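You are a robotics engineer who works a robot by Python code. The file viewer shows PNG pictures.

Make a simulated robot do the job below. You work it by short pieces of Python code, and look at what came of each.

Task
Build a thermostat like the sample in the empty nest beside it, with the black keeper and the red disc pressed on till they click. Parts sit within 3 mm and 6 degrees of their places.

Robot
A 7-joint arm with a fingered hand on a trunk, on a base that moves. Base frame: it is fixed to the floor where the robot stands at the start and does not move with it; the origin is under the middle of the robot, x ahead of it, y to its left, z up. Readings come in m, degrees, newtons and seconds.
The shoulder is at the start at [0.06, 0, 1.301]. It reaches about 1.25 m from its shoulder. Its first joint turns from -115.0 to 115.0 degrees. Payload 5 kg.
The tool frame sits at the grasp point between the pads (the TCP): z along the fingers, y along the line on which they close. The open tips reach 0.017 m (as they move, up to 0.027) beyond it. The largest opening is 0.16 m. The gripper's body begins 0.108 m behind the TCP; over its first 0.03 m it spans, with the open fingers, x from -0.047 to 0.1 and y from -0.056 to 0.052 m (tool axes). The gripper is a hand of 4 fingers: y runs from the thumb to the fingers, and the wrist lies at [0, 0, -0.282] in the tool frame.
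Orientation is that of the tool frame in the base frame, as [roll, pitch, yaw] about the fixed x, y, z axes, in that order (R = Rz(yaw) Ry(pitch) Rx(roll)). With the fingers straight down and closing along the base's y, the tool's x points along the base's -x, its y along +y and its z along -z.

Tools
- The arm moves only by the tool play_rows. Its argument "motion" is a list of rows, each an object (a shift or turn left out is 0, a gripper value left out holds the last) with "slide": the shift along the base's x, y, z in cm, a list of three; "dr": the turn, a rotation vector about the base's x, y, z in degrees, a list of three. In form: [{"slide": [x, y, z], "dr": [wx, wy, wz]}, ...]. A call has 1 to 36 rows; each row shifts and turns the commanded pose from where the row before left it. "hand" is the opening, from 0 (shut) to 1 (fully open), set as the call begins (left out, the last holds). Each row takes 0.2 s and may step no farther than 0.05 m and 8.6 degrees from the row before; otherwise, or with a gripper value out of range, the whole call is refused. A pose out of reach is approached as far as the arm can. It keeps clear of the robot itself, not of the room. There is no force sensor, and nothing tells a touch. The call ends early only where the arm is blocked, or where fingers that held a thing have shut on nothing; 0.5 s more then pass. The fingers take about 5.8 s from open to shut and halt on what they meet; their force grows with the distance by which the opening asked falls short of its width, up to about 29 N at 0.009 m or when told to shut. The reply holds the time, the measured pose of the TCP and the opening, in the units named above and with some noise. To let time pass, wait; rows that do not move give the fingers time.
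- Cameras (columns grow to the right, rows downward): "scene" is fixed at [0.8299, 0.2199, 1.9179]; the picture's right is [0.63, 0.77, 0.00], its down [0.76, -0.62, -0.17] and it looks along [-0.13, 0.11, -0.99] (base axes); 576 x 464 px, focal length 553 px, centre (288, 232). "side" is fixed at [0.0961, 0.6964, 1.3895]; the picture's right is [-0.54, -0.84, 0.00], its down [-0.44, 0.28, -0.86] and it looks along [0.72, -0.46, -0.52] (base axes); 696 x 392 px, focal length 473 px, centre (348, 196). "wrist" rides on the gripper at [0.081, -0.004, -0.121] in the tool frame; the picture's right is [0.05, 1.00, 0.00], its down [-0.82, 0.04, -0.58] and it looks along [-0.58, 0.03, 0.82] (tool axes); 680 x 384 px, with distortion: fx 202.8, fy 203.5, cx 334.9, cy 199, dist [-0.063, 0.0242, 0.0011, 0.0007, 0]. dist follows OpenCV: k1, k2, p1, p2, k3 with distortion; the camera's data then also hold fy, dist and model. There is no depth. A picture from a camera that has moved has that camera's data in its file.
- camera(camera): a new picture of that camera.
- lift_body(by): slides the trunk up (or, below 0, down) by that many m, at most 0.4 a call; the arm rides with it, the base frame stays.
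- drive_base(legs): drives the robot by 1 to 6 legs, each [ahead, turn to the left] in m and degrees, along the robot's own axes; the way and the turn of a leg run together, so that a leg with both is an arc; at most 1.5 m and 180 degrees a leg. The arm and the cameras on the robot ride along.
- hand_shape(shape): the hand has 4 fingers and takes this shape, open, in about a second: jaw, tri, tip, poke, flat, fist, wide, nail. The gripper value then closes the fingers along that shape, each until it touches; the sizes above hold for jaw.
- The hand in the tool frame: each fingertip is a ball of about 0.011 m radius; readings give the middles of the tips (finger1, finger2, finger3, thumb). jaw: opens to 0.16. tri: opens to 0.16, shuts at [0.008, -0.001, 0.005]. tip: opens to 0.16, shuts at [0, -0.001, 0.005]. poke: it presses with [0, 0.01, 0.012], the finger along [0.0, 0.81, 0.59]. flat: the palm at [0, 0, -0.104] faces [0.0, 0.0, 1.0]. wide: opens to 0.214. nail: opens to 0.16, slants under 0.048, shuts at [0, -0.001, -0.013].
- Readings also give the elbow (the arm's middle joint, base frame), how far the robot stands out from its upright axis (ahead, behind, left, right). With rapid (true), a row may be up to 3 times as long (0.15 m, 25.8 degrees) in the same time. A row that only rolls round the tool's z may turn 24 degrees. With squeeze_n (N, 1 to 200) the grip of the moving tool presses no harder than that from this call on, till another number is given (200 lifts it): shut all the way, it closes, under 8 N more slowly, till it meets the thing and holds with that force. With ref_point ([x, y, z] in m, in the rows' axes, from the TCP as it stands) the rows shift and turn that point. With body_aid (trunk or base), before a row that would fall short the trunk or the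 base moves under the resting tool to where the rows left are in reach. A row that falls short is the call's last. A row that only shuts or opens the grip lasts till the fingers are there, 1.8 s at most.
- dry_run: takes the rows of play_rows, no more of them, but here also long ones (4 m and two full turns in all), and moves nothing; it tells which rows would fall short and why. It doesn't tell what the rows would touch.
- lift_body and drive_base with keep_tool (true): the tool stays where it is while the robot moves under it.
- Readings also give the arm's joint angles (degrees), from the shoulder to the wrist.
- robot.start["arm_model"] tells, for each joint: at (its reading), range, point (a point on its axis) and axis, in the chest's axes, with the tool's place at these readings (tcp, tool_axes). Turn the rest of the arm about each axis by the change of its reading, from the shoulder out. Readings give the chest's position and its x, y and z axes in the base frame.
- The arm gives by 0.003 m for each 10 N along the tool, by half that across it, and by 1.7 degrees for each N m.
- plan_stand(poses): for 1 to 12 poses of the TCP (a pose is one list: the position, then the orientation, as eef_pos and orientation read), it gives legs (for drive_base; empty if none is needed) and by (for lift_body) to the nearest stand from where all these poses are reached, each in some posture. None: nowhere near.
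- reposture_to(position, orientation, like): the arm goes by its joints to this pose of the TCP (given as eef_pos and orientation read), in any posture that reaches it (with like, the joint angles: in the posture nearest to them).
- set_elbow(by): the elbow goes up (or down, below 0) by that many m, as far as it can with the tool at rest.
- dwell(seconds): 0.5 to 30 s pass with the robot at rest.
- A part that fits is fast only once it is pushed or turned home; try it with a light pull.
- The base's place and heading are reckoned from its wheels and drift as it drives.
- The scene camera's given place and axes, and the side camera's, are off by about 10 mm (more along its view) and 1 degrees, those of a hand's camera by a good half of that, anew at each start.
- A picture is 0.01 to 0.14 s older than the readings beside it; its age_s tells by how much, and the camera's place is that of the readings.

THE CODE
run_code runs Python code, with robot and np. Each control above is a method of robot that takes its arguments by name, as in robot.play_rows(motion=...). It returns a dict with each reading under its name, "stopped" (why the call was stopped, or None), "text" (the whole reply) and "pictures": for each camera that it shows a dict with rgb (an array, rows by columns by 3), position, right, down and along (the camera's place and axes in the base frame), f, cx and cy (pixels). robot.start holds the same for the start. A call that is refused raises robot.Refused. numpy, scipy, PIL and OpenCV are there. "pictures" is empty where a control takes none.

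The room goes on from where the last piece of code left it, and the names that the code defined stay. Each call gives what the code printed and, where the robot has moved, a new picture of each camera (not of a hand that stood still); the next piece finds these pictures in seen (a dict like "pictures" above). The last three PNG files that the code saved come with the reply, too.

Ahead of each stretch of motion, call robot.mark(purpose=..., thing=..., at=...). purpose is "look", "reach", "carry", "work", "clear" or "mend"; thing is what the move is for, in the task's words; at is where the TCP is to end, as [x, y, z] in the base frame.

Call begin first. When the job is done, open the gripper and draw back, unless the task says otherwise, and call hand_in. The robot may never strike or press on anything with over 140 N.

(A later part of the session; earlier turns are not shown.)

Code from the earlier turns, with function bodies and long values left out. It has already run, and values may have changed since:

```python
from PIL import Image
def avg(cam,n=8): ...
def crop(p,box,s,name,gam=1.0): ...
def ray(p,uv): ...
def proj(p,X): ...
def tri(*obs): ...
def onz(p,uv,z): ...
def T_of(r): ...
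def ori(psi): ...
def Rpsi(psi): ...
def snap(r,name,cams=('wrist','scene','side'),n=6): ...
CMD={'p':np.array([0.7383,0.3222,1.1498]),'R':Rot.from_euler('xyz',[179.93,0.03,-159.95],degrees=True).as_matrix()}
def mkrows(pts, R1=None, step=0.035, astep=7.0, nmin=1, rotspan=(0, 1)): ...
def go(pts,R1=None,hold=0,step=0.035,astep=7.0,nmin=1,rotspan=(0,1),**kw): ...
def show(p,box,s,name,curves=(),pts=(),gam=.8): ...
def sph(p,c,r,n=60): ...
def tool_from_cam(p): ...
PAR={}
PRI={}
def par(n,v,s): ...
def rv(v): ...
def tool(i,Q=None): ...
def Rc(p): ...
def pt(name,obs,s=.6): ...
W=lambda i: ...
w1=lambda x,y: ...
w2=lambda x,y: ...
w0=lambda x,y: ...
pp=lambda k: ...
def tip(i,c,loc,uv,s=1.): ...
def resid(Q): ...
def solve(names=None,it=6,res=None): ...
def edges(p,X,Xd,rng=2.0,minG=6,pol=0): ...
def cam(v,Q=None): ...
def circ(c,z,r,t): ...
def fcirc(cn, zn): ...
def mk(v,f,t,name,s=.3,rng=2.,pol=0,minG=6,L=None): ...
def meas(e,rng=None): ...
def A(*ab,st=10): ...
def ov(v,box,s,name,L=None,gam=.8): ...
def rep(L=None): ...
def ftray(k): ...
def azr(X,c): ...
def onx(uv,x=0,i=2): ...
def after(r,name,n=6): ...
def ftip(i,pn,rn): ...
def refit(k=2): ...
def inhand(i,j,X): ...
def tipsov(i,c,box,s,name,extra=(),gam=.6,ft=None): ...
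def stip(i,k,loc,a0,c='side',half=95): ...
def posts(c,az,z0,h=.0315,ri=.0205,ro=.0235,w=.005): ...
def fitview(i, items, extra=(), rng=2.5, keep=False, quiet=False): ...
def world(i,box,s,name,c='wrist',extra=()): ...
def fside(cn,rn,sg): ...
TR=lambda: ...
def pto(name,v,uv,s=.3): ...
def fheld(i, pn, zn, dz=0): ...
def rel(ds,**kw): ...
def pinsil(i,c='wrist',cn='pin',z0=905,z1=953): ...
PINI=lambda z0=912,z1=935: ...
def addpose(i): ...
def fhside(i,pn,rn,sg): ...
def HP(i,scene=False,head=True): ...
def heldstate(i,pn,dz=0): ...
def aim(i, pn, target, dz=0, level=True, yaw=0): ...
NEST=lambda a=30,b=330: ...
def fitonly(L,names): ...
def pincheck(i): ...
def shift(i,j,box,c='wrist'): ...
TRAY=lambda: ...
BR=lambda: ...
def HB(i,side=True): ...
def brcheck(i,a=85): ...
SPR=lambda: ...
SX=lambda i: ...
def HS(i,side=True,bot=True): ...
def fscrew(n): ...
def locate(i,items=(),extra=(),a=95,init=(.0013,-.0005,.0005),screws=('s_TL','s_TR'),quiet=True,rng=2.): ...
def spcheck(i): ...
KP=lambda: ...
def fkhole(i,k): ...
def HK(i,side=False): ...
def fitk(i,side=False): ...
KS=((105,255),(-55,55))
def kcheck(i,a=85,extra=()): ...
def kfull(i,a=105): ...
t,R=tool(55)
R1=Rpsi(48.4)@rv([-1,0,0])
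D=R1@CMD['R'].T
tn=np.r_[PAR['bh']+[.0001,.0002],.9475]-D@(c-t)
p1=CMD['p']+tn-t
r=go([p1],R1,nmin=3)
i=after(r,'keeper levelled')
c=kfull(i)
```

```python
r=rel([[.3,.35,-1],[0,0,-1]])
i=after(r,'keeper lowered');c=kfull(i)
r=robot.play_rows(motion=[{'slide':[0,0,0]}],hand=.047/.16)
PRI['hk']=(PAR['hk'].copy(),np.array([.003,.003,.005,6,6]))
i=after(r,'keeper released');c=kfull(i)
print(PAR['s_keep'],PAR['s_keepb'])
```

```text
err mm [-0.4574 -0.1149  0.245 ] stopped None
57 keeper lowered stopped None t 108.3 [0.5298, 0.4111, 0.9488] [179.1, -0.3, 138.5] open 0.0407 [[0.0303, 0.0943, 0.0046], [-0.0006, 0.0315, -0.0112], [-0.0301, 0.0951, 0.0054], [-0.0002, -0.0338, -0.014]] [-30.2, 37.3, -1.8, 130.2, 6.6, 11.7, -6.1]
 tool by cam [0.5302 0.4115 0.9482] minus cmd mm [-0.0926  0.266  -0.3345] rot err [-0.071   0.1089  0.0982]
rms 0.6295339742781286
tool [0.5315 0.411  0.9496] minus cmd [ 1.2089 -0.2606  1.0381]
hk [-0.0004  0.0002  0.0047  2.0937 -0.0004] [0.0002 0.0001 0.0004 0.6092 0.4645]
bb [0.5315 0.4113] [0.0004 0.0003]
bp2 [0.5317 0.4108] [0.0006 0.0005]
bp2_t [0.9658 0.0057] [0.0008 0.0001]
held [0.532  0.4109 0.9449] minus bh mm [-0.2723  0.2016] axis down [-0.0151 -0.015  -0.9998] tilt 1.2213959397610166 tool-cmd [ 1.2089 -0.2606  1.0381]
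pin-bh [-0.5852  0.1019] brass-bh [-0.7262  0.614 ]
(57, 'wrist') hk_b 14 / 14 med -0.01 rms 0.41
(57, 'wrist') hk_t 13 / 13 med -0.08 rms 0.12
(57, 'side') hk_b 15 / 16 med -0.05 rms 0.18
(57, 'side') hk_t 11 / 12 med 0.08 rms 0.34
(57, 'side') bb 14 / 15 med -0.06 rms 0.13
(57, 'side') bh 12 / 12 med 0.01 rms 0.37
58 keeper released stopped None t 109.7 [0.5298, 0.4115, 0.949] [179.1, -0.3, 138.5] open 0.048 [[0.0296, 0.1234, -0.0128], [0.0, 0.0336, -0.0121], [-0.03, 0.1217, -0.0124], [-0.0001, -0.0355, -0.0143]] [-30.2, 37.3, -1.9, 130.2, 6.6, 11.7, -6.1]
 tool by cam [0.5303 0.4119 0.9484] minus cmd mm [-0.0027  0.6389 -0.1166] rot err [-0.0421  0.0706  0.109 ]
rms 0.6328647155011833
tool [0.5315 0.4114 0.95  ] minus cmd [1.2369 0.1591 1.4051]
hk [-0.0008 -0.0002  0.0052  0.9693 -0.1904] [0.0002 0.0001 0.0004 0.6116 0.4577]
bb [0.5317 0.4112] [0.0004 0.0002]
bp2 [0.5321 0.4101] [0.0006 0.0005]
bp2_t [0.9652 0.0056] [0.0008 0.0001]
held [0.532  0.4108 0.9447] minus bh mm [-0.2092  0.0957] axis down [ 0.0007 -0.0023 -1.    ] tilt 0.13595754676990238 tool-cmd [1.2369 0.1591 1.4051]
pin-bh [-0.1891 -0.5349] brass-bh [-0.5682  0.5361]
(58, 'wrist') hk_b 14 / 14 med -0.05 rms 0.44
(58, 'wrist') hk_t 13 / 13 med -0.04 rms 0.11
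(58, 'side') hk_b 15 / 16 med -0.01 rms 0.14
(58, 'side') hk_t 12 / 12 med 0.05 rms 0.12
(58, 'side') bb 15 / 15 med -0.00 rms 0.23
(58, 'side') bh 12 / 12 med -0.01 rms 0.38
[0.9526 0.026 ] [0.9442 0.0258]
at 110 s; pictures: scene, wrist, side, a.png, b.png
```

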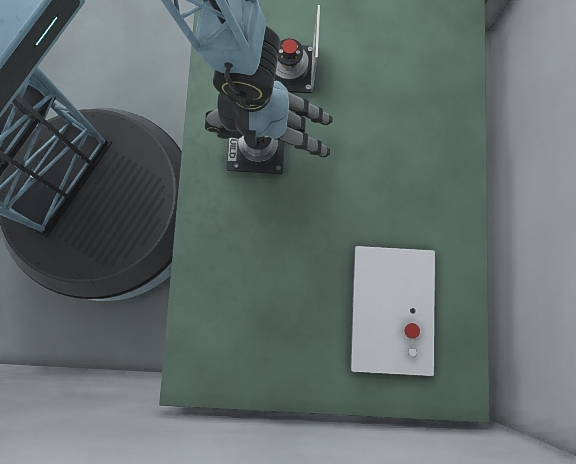

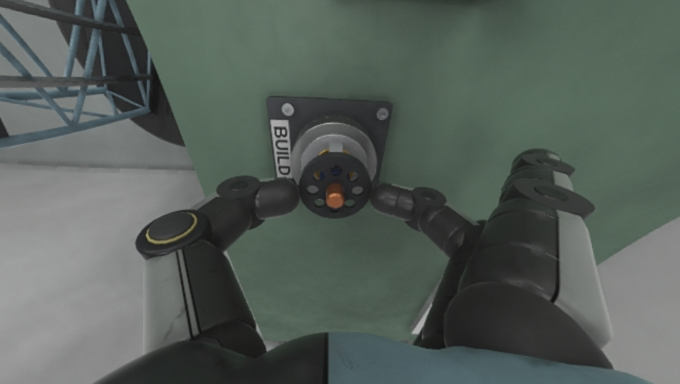

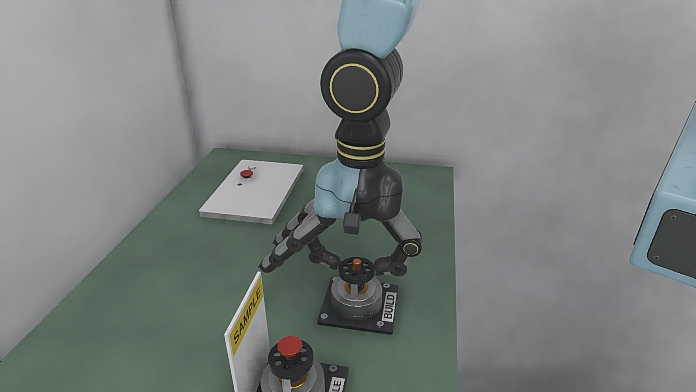

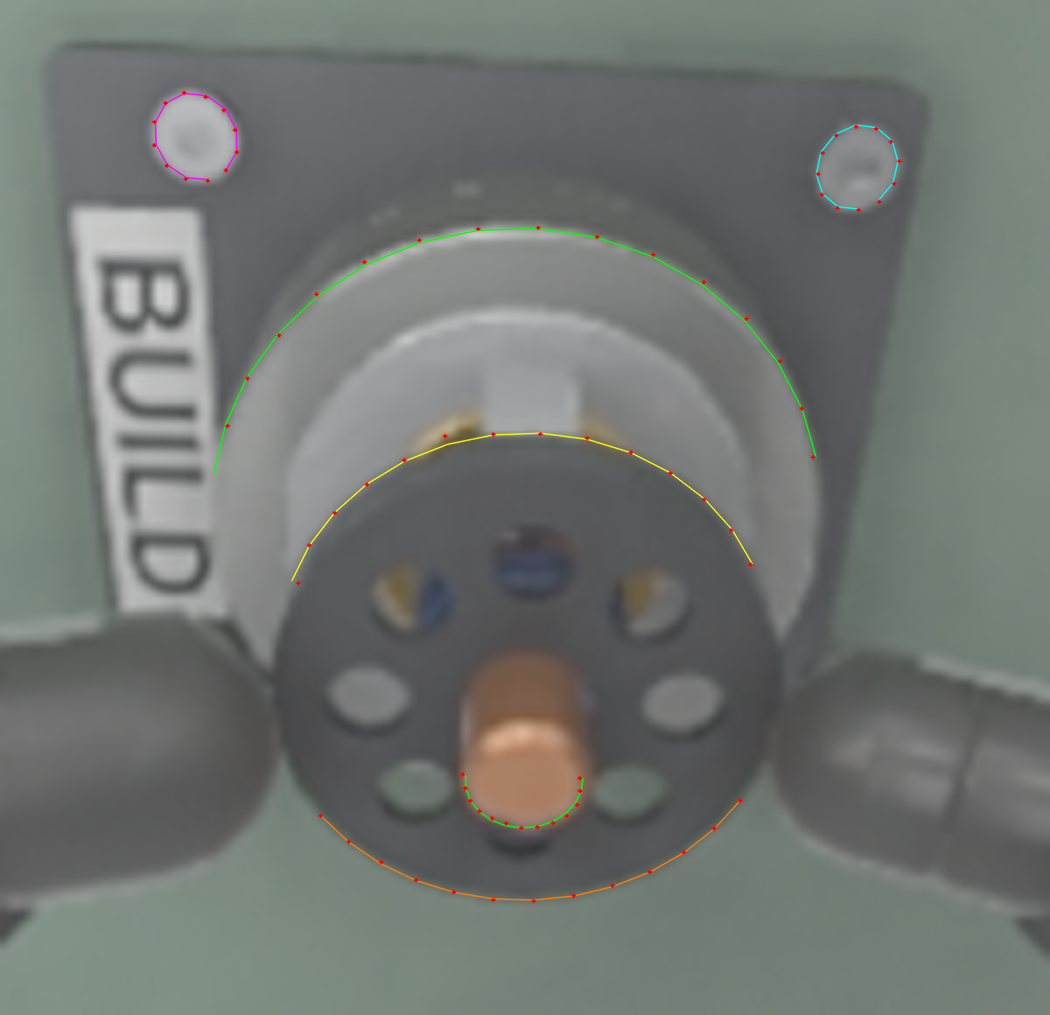

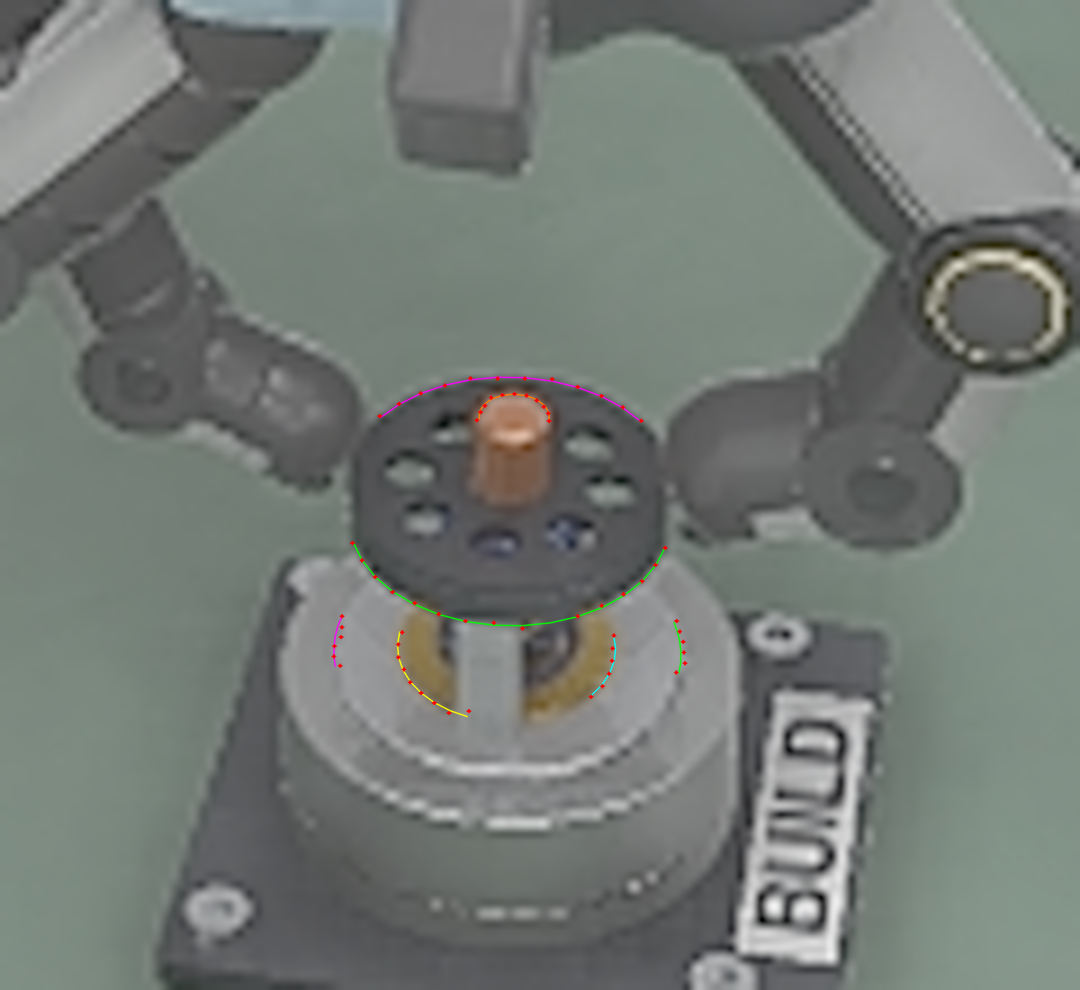

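```python
robot.mark(purpose='work',thing='black keeper',at=[0.532,0.4108,0.95])
r=go([CMD['p']+[.0005,-.0002,.008]],Rpsi(48.4),nmin=2)
r=robot.play_rows(motion=[{'slide':[0,0,0]}],hand=.025/.16,squeeze_n=200)
i=after(r,'tips over keeper')
par('bk',[.532,.4108],1);par('bk_t',[.953,.0259],[1,.0001]);par('bk_b',[.9447,.0258],[1,.0001])
def presscheck(i):
    L=locate(i,[],[],a=105,init=None)
    L2=[];v=(i,'side');mk(v,fcirc('bk','bk_b'),A(105,255),'bk_b',L=L2);mk(W(i),fcirc('bk','bk_b'),A(115,245),'bk_b',L=L2);mk(W(i),fcirc('bk','bk_t'),A(-40,-15,15,40,st=6),'bk_t',L=L2);rep(L2)
    print('force about',((tool(i)[0]-CMD['p'])[2]*1000-1)/.3,'N')
    ov(W(i),(230,90,440,245),5,'a.png',L+L2,gam=.6);ov((i,'side'),(300,215,420,325),9,'b.png',L2,gam=.6)
presscheck(i)
z=tool(i)[0][2];dz=(z-.953)*1000+6
r=rel([[0,0,-dz*f] for f in (.25,.25,.2,.15,.15)])
i=after(r,'press 1');presscheck(i)
```

```text
rows 2 err mm [0.7426 0.8851 0.745 ] stopped None
59 tips over keeper stopped None t 112.1 [0.5314, 0.4118, 0.9572] [180.0, -0.3, 138.5] open 0.0227 [[0.03, 0.1226, -0.0131], [0.0, 0.0218, -0.011], [-0.0298, 0.1206, -0.0105], [-0.0004, -0.0247, -0.014]] [-30.5, 36.5, -2.3, 129.7, 6.4, 14.0, -6.0]
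 tool by cam [0.5304 0.4118 0.9568] minus cmd mm [-0.3157  0.7616  0.2636] rot err [0.0515 0.0326 0.1106]
rms 0.5460561215614232
tool [0.5324 0.4109 0.9577] minus cmd [ 1.6554 -0.1624  1.1883]
(59, 'side') bk_b 16 / 16 med -0.07 rms 0.48
(59, 'wrist') bk_b 14 / 14 med 0.22 rms 0.36
(59, 'wrist') bk_t 10 / 10 med 0.04 rms 0.55
force about 0.6276850678477194 N
err mm [ 0.4426 -0.2149  3.6883] stopped None
60 press 1 stopped None t 113.6 [0.5312, 0.4108, 0.9495] [-179.8, -0.3, 138.5] open 0.0262 [[0.0301, 0.1228, -0.0119], [-0.0005, 0.0225, -0.0123], [-0.0303, 0.1229, -0.0137], [-0.0004, -0.0247, -0.014]] [-30.4, 37.6, -2.1, 129.3, 6.4, 13.4, -6.0]
 tool by cam [0.5303 0.4115 0.9491] minus cmd mm [-0.4686  0.5279  3.2681] rot err [-0.1254  0.1204  0.146 ]
rms 0.5504629049342854
tool [0.532  0.4105 0.9495] minus cmd [ 1.245  -0.522   3.6736]
(60, 'side') bk_b 16 / 16 med 0.29 rms 0.60
(60, 'wrist') bk_b 14 / 14 med 0.42 rms 0.72
(60, 'wrist') bk_t 10 / 10 med -0.82 rms 0.83
force about 8.912094154001815 N
at 114 s; pictures: scene, wrist, side, a.png, b.png
```

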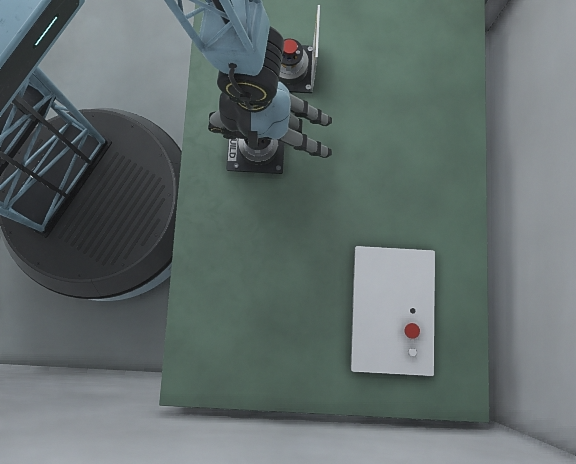

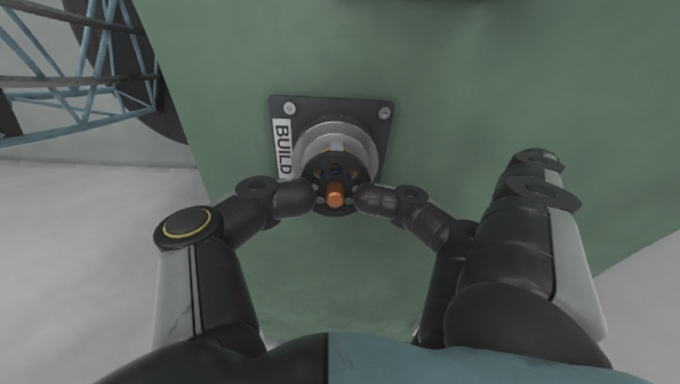

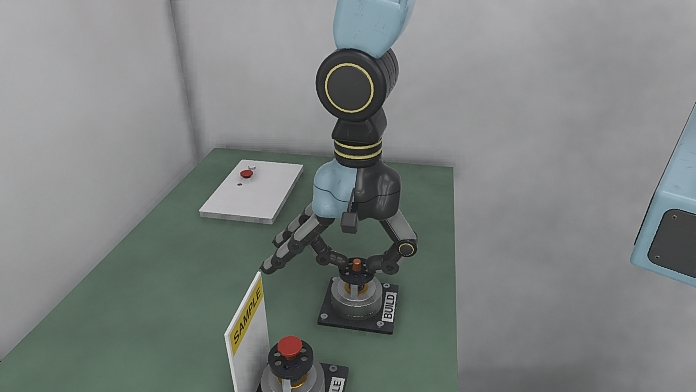

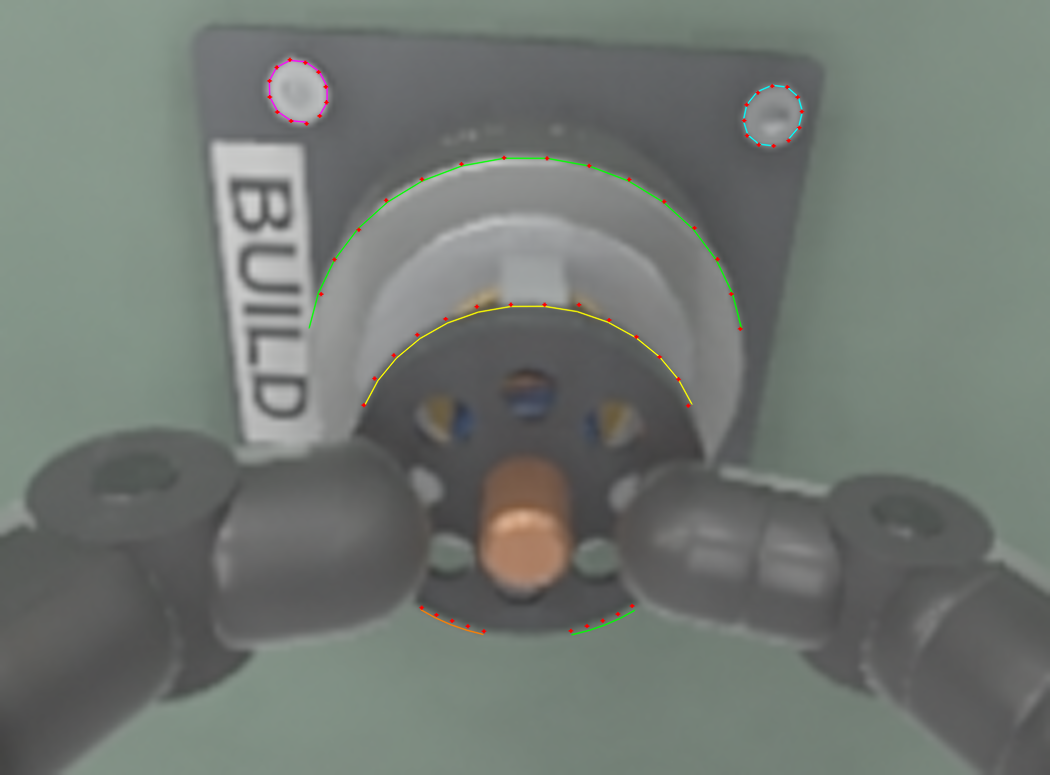

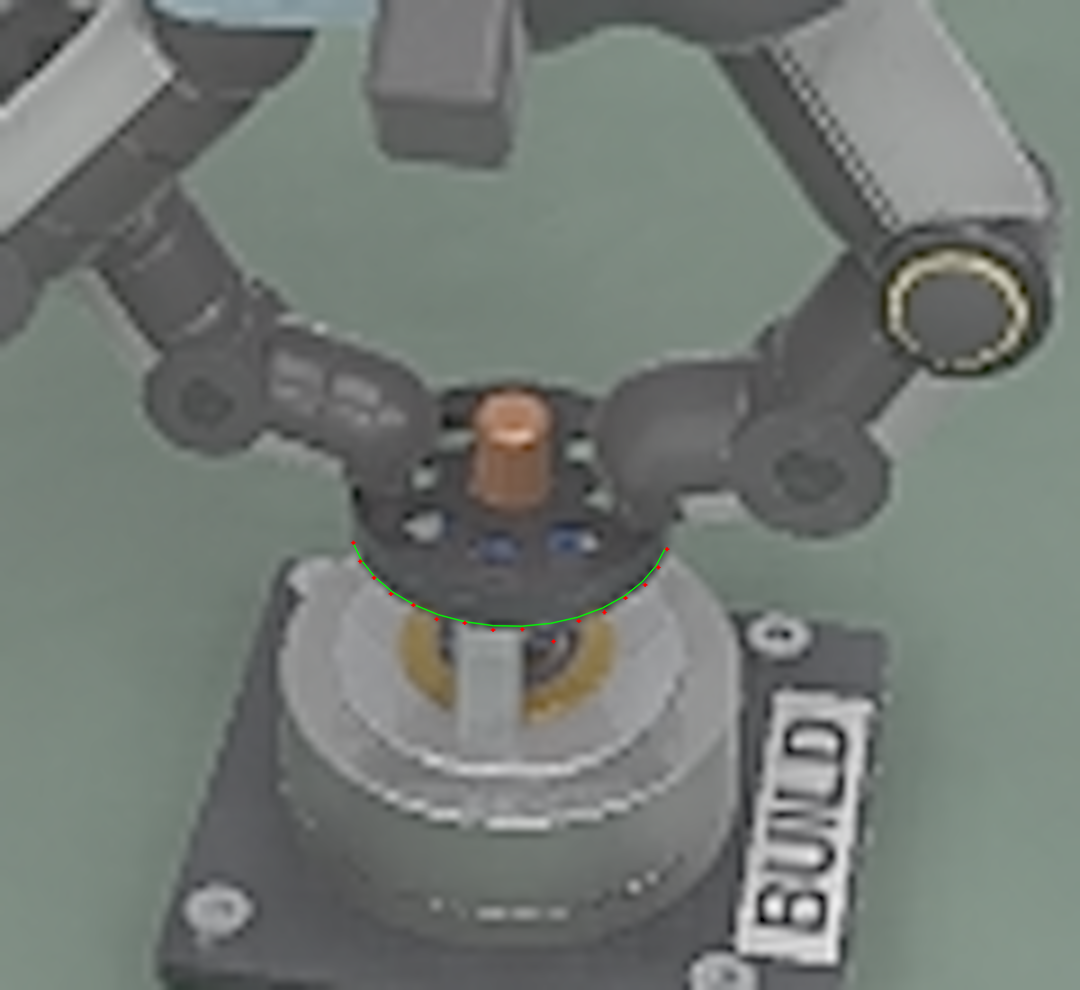

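```python
r=rel([[0,0,-2]]*4+[[0,0,0]])
i=after(r,'press 2');presscheck(i)
```

```text
err mm [-2.0574 -1.2149  7.7883] stopped None
61 press 2 stopped None t 115.2 [0.5287, 0.4098, 0.9456] [-179.5, -0.1, 138.5] open 0.0229 [[0.0298, 0.1109, -0.0032], [-0.0006, 0.0162, -0.0156], [-0.0298, 0.1073, -0.0023], [-0.0008, -0.0226, -0.0176]] [-30.3, 38.0, -2.1, 129.3, 6.4, 13.3, -6.0]
 tool by cam [0.5295 0.4104 0.9451] minus cmd mm [-1.2492 -0.6285  7.2649] rot err [-0.3219  0.2851  0.1074]
rms 0.584720900181326
tool [0.531  0.4095 0.9459] minus cmd [ 0.2535 -1.5073  8.123 ]
(61, 'side') bk_b 16 / 16 med 0.28 rms 0.38
(61, 'wrist') bk_b 14 / 14 med 0.55 rms 0.85
(61, 'wrist') bk_t 10 / 10 med -0.53 rms 0.66
force about 23.743306735968257 N
at 115 s; pictures: scene, wrist, side, a.png, b.png
```

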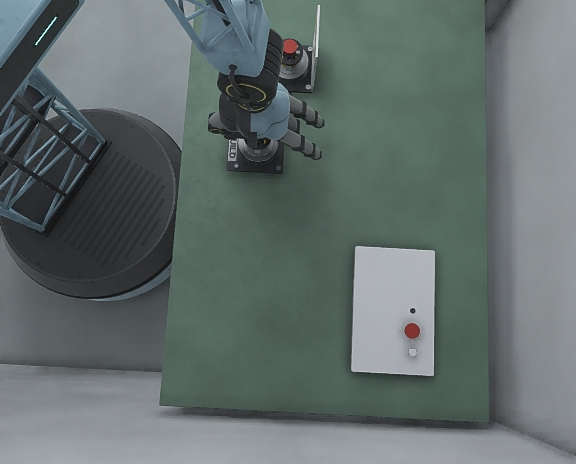

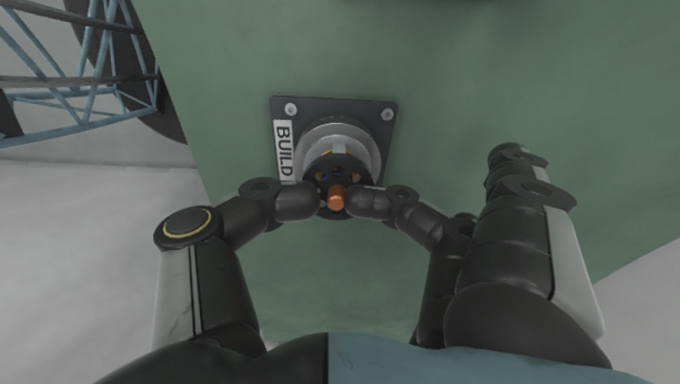

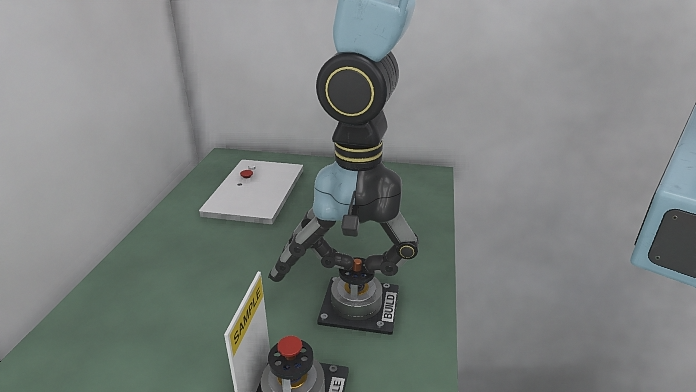

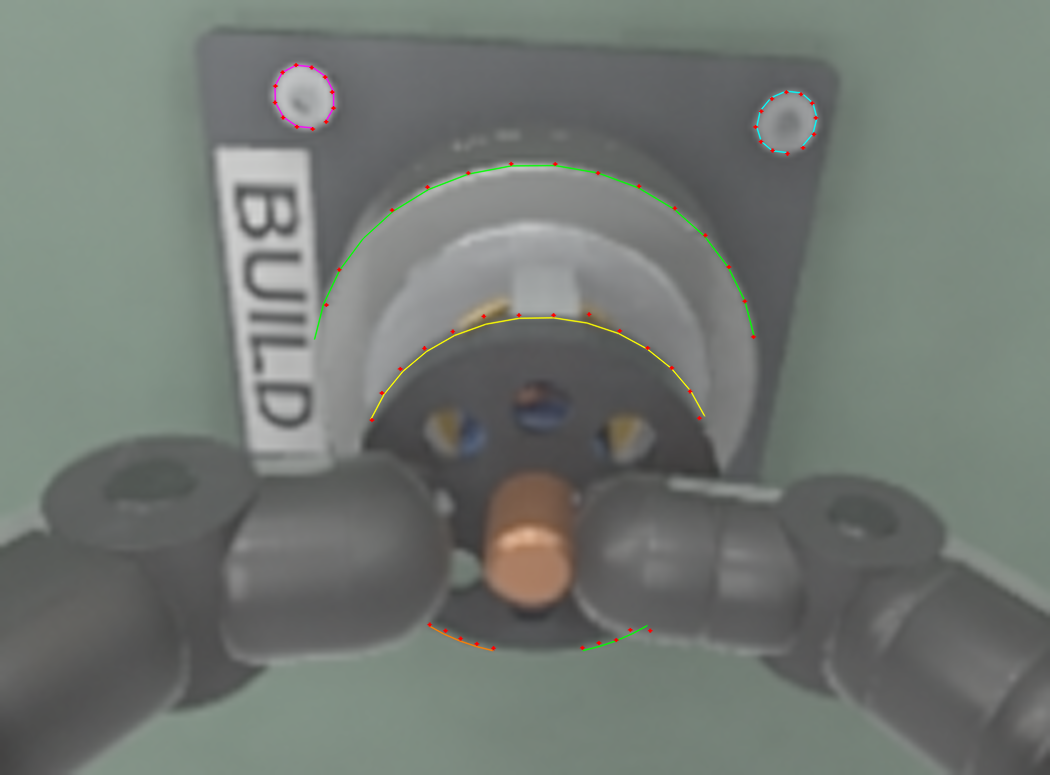

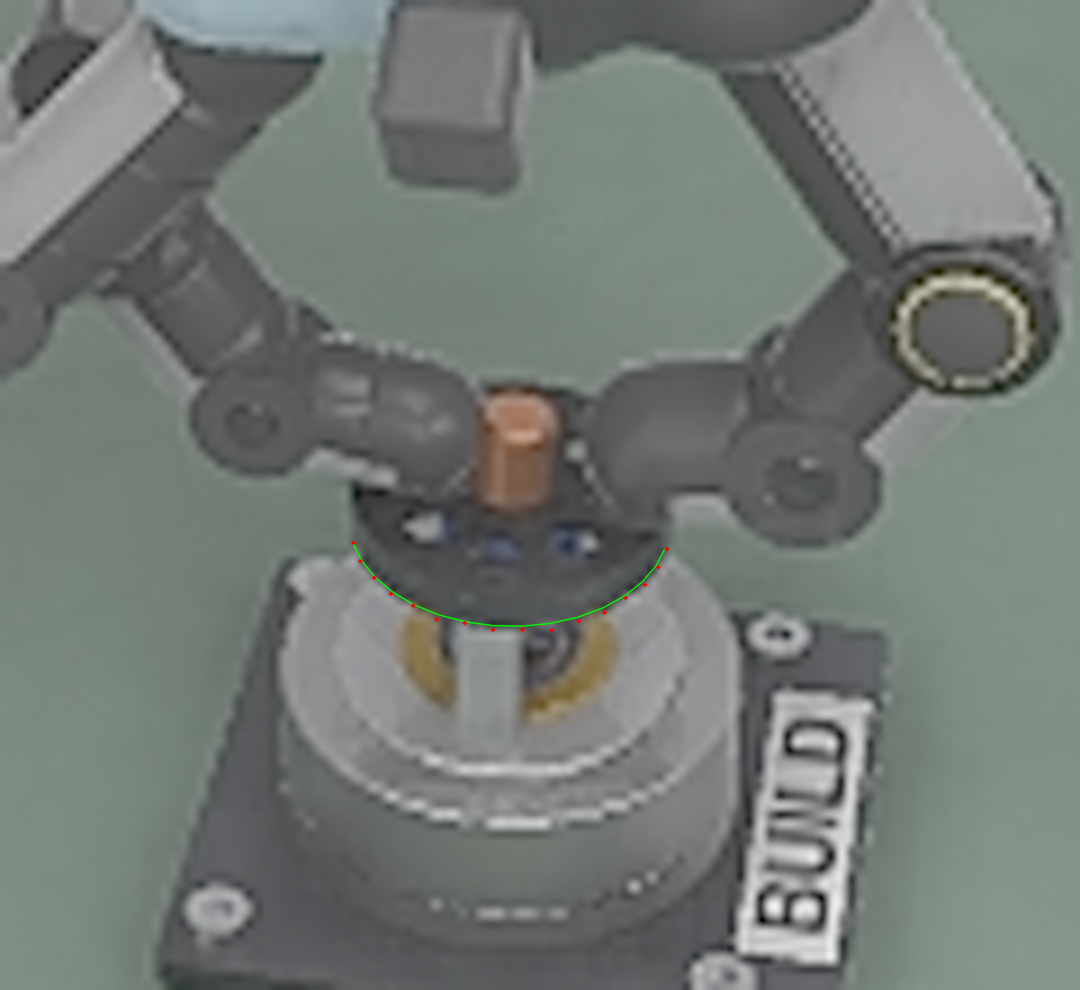

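```python
r=rel([[0,0,4],[0,0,6],[0,0,5]])
r=robot.play_rows(motion=[{'slide':[0,0,0]}],hand=.056/.16)
i=after(r,'after press')
def worldfit(i,a=105):
    v=(i,'side')
    L=locate(i,[(fcirc('bk','bk_b'),A(115,245),'bk_b'),(fcirc('bk','bk_t'),A(-50,50),'bk_t'),(fcirc('bk','bk_b'),A(115,245),'bk_b',v),(fcirc('bk','bk_t'),A(-55,-15,15,55),'bk_t',v)],['bk','bk_t','bk_b'],a=a,init=None)
    return L
L=worldfit(i)
t,R=tool(i);zb=np.mean([r['fingertips'][1][2],r['fingertips'][3][2]]);print('ball z',zb)
tn=np.r_[PAR['bk'],.9372]-R@[0,-.0006,0];d_=(tn-t)*1000;print(d_)
r=rel([[d_[0]*.6,d_[1]*.6,d_[2]*.3],[0,0,d_[2]*.45],[0,0,d_[2]*.25]])
i=after(r,'around keeper');L=worldfit(i)
t,R=tool(i);print('keeper mid in tool',R.T@(np.r_[PAR['bk'],.948]-t)*1000)
ov(W(i),(230,90,440,245),5,'a.png',L,gam=.6);ov((i,'side'),(300,215,420,325),9,'b.png',L,gam=.6);
```

```text
err mm [-0.1574  1.2851  0.8883] stopped None
62 after press stopped None t 117.4 [0.5304, 0.4122, 0.9536] [179.9, -0.2, 138.5] open 0.0543 [[0.03, 0.1247, -0.0143], [-0.0008, 0.0392, -0.0061], [-0.0294, 0.1241, -0.0156], [-0.0004, -0.0412, -0.0069]] [-30.4, 37.0, -2.2, 129.6, 6.3, 13.5, -5.9]
 tool by cam [0.5309 0.412  0.9528] minus cmd mm [ 0.1161  0.9841 -0.032 ] rot err [0.0765 0.1392 0.1743]
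rms 0.43748073069647725
tool [0.5322 0.411  0.9533] minus cmd [ 1.4283 -0.0638  0.48  ]
bk [0.5318 0.4107] [0.0002 0.0002]
bk_t [0.9522 0.0259] [0.0003 0.0001]
bk_b [0.9439 0.0258] [0.0004 0.0001]
ball z -0.006500000000000001
[ -0.0101   0.1966 -16.092 ]
err mm [0.3486 0.5671 1.8803] stopped None
63 around keeper stopped None t 118.5 [0.5311, 0.4117, 0.9386] [-180.0, -0.2, 138.5] open 0.0548 [[0.03, 0.1247, -0.0143], [-0.0008, 0.0392, -0.0061], [-0.0294, 0.1241, -0.0156], [-0.0002, -0.0405, -0.0079]] [-30.2, 38.9, -1.8, 129.3, 6.4, 12.0, -5.9]
 tool by cam [0.5294 0.4129 0.9377] minus cmd mm [-1.3164  1.7915  1.0174] rot err [0.002  0.0558 0.1581]
rms 0.5865348359897963
tool [0.5319 0.4113 0.9386] minus cmd [1.1318 0.1182 1.8673]
bk [0.5318 0.4106] [0.0003 0.0002]
bk_t [0.9522 0.0259] [0.0003 0.0001]
bk_b [0.9439 0.0258] [0.0004 0.0001]
keeper mid in tool [-0.3542 -0.4813 -9.4135]
at 118 s; pictures: scene, wrist, side, a.png, b.png
```

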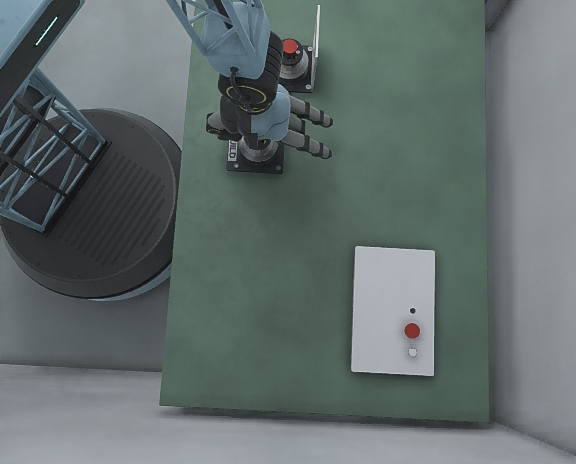

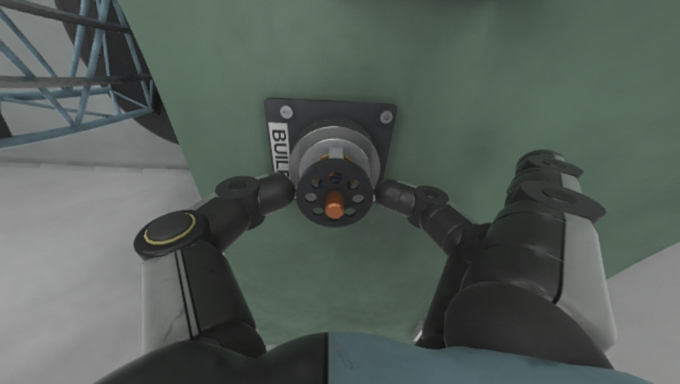

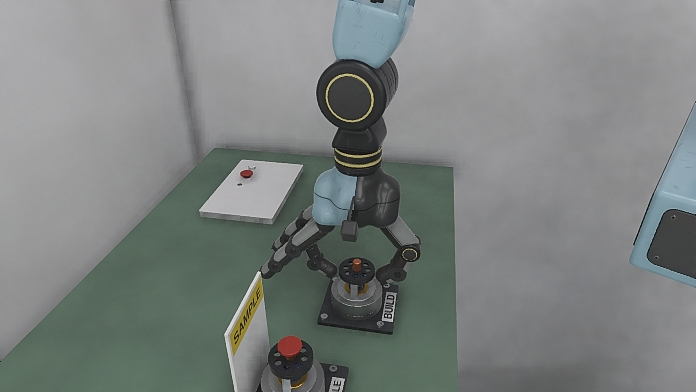

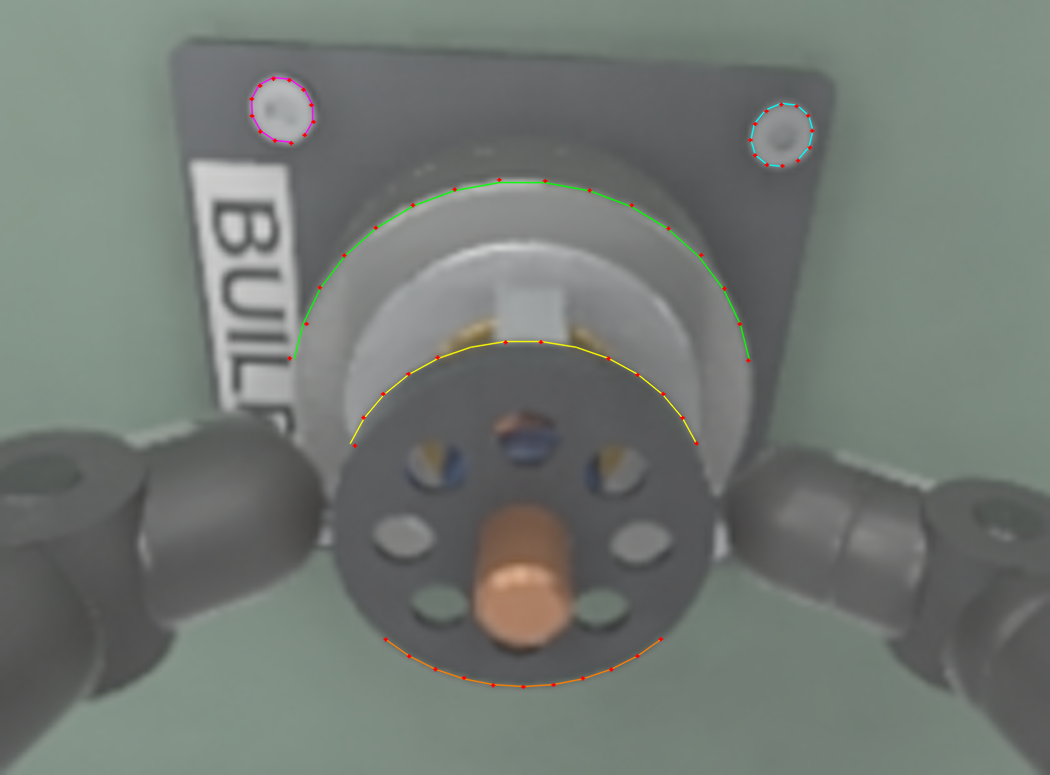

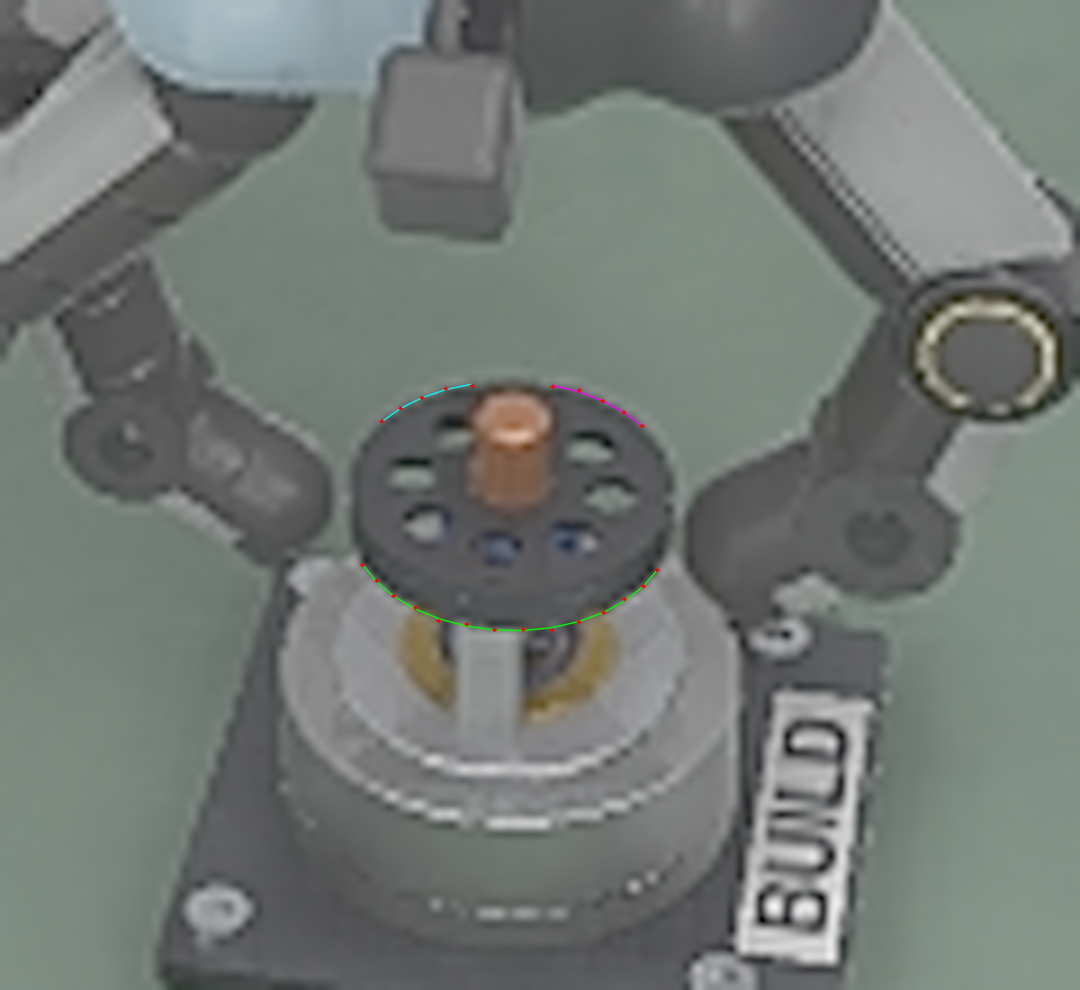

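```python
r=rel([[0,0,-1.5]]+[[0,0,0]]*4,hand=0,squeeze_n=7)
i0=after(r,'keeper pinched')
r=rel([[0,0,1.5],[0,0,1.5],[0,0,1.3]])
i=after(r,'keeper pulled')
for j in (i0,i):
    PAR['bk_t'][0]=.9522+(.003 if j==i else 0);PAR['bk_b'][0]=.9439+(.003 if j==i else 0);L=worldfit(j)
a=show(cam((i0,'side')),(315,240,400,325),9,'b.png',gam=.7);b=show(cam((i,'side')),(315,240,400,325),9,'b.png',gam=.7);Image.fromarray(np.hstack([a,b])).save('b.png')
```

```text
err mm [-1.5514 -0.7329  1.4803] stopped None
64 keeper pinched stopped None t 119.9 [0.5292, 0.4104, 0.9367] [-180.0, -0.2, 138.5] open 0.0497 [[0.0293, 0.1047, -0.0015], [-0.0006, 0.0343, -0.0111], [-0.0295, 0.106, -0.0011], [0.0004, -0.0374, -0.0112]] [-30.2, 39.0, -1.8, 129.3, 6.4, 11.8, -5.9]
 tool by cam [0.529  0.4105 0.937 ] minus cmd mm [-1.714  -0.6027  1.8005] rot err [-0.094   0.0579  0.1652]
err mm [-0.1514 -0.8329  0.9803] stopped None
65 keeper pulled stopped None t 121.9 [0.5306, 0.4103, 0.9405] [179.9, -0.2, 138.5] open 0.0497 [[0.03, 0.0943, 0.0046], [-0.0006, 0.0343, -0.0111], [-0.0299, 0.0951, 0.004], [0.0004, -0.0374, -0.0112]] [-30.1, 38.5, -1.8, 129.4, 6.3, 12.1, -6.0]
 tool by cam [0.5302 0.4115 0.9397] minus cmd mm [-0.5203  0.3262  0.1388] rot err [0.0348 0.101  0.0355]
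rms 0.6768171219832025
tool [0.5312 0.4107 0.9369] minus cmd [ 0.4521 -0.4801 -2.651 ]
bk [0.5313 0.4097] [0.0003 0.0002]
bk_t [0.9525 0.0259] [0.0003 0.0001]
bk_b [0.9442 0.0258] [0.0004 0.0001]
rms 0.616038678431029
tool [0.5319 0.4104 0.9408] minus cmd [ 1.1629 -0.6868  1.3267]
bk [0.5319 0.4096] [0.0003 0.0002]
bk_t [0.9563 0.0259] [0.0003 0.0001]
bk_b [0.9483 0.0258] [0.0004 0.0001]
at 122 s; pictures: scene, wrist, side, b.png
```

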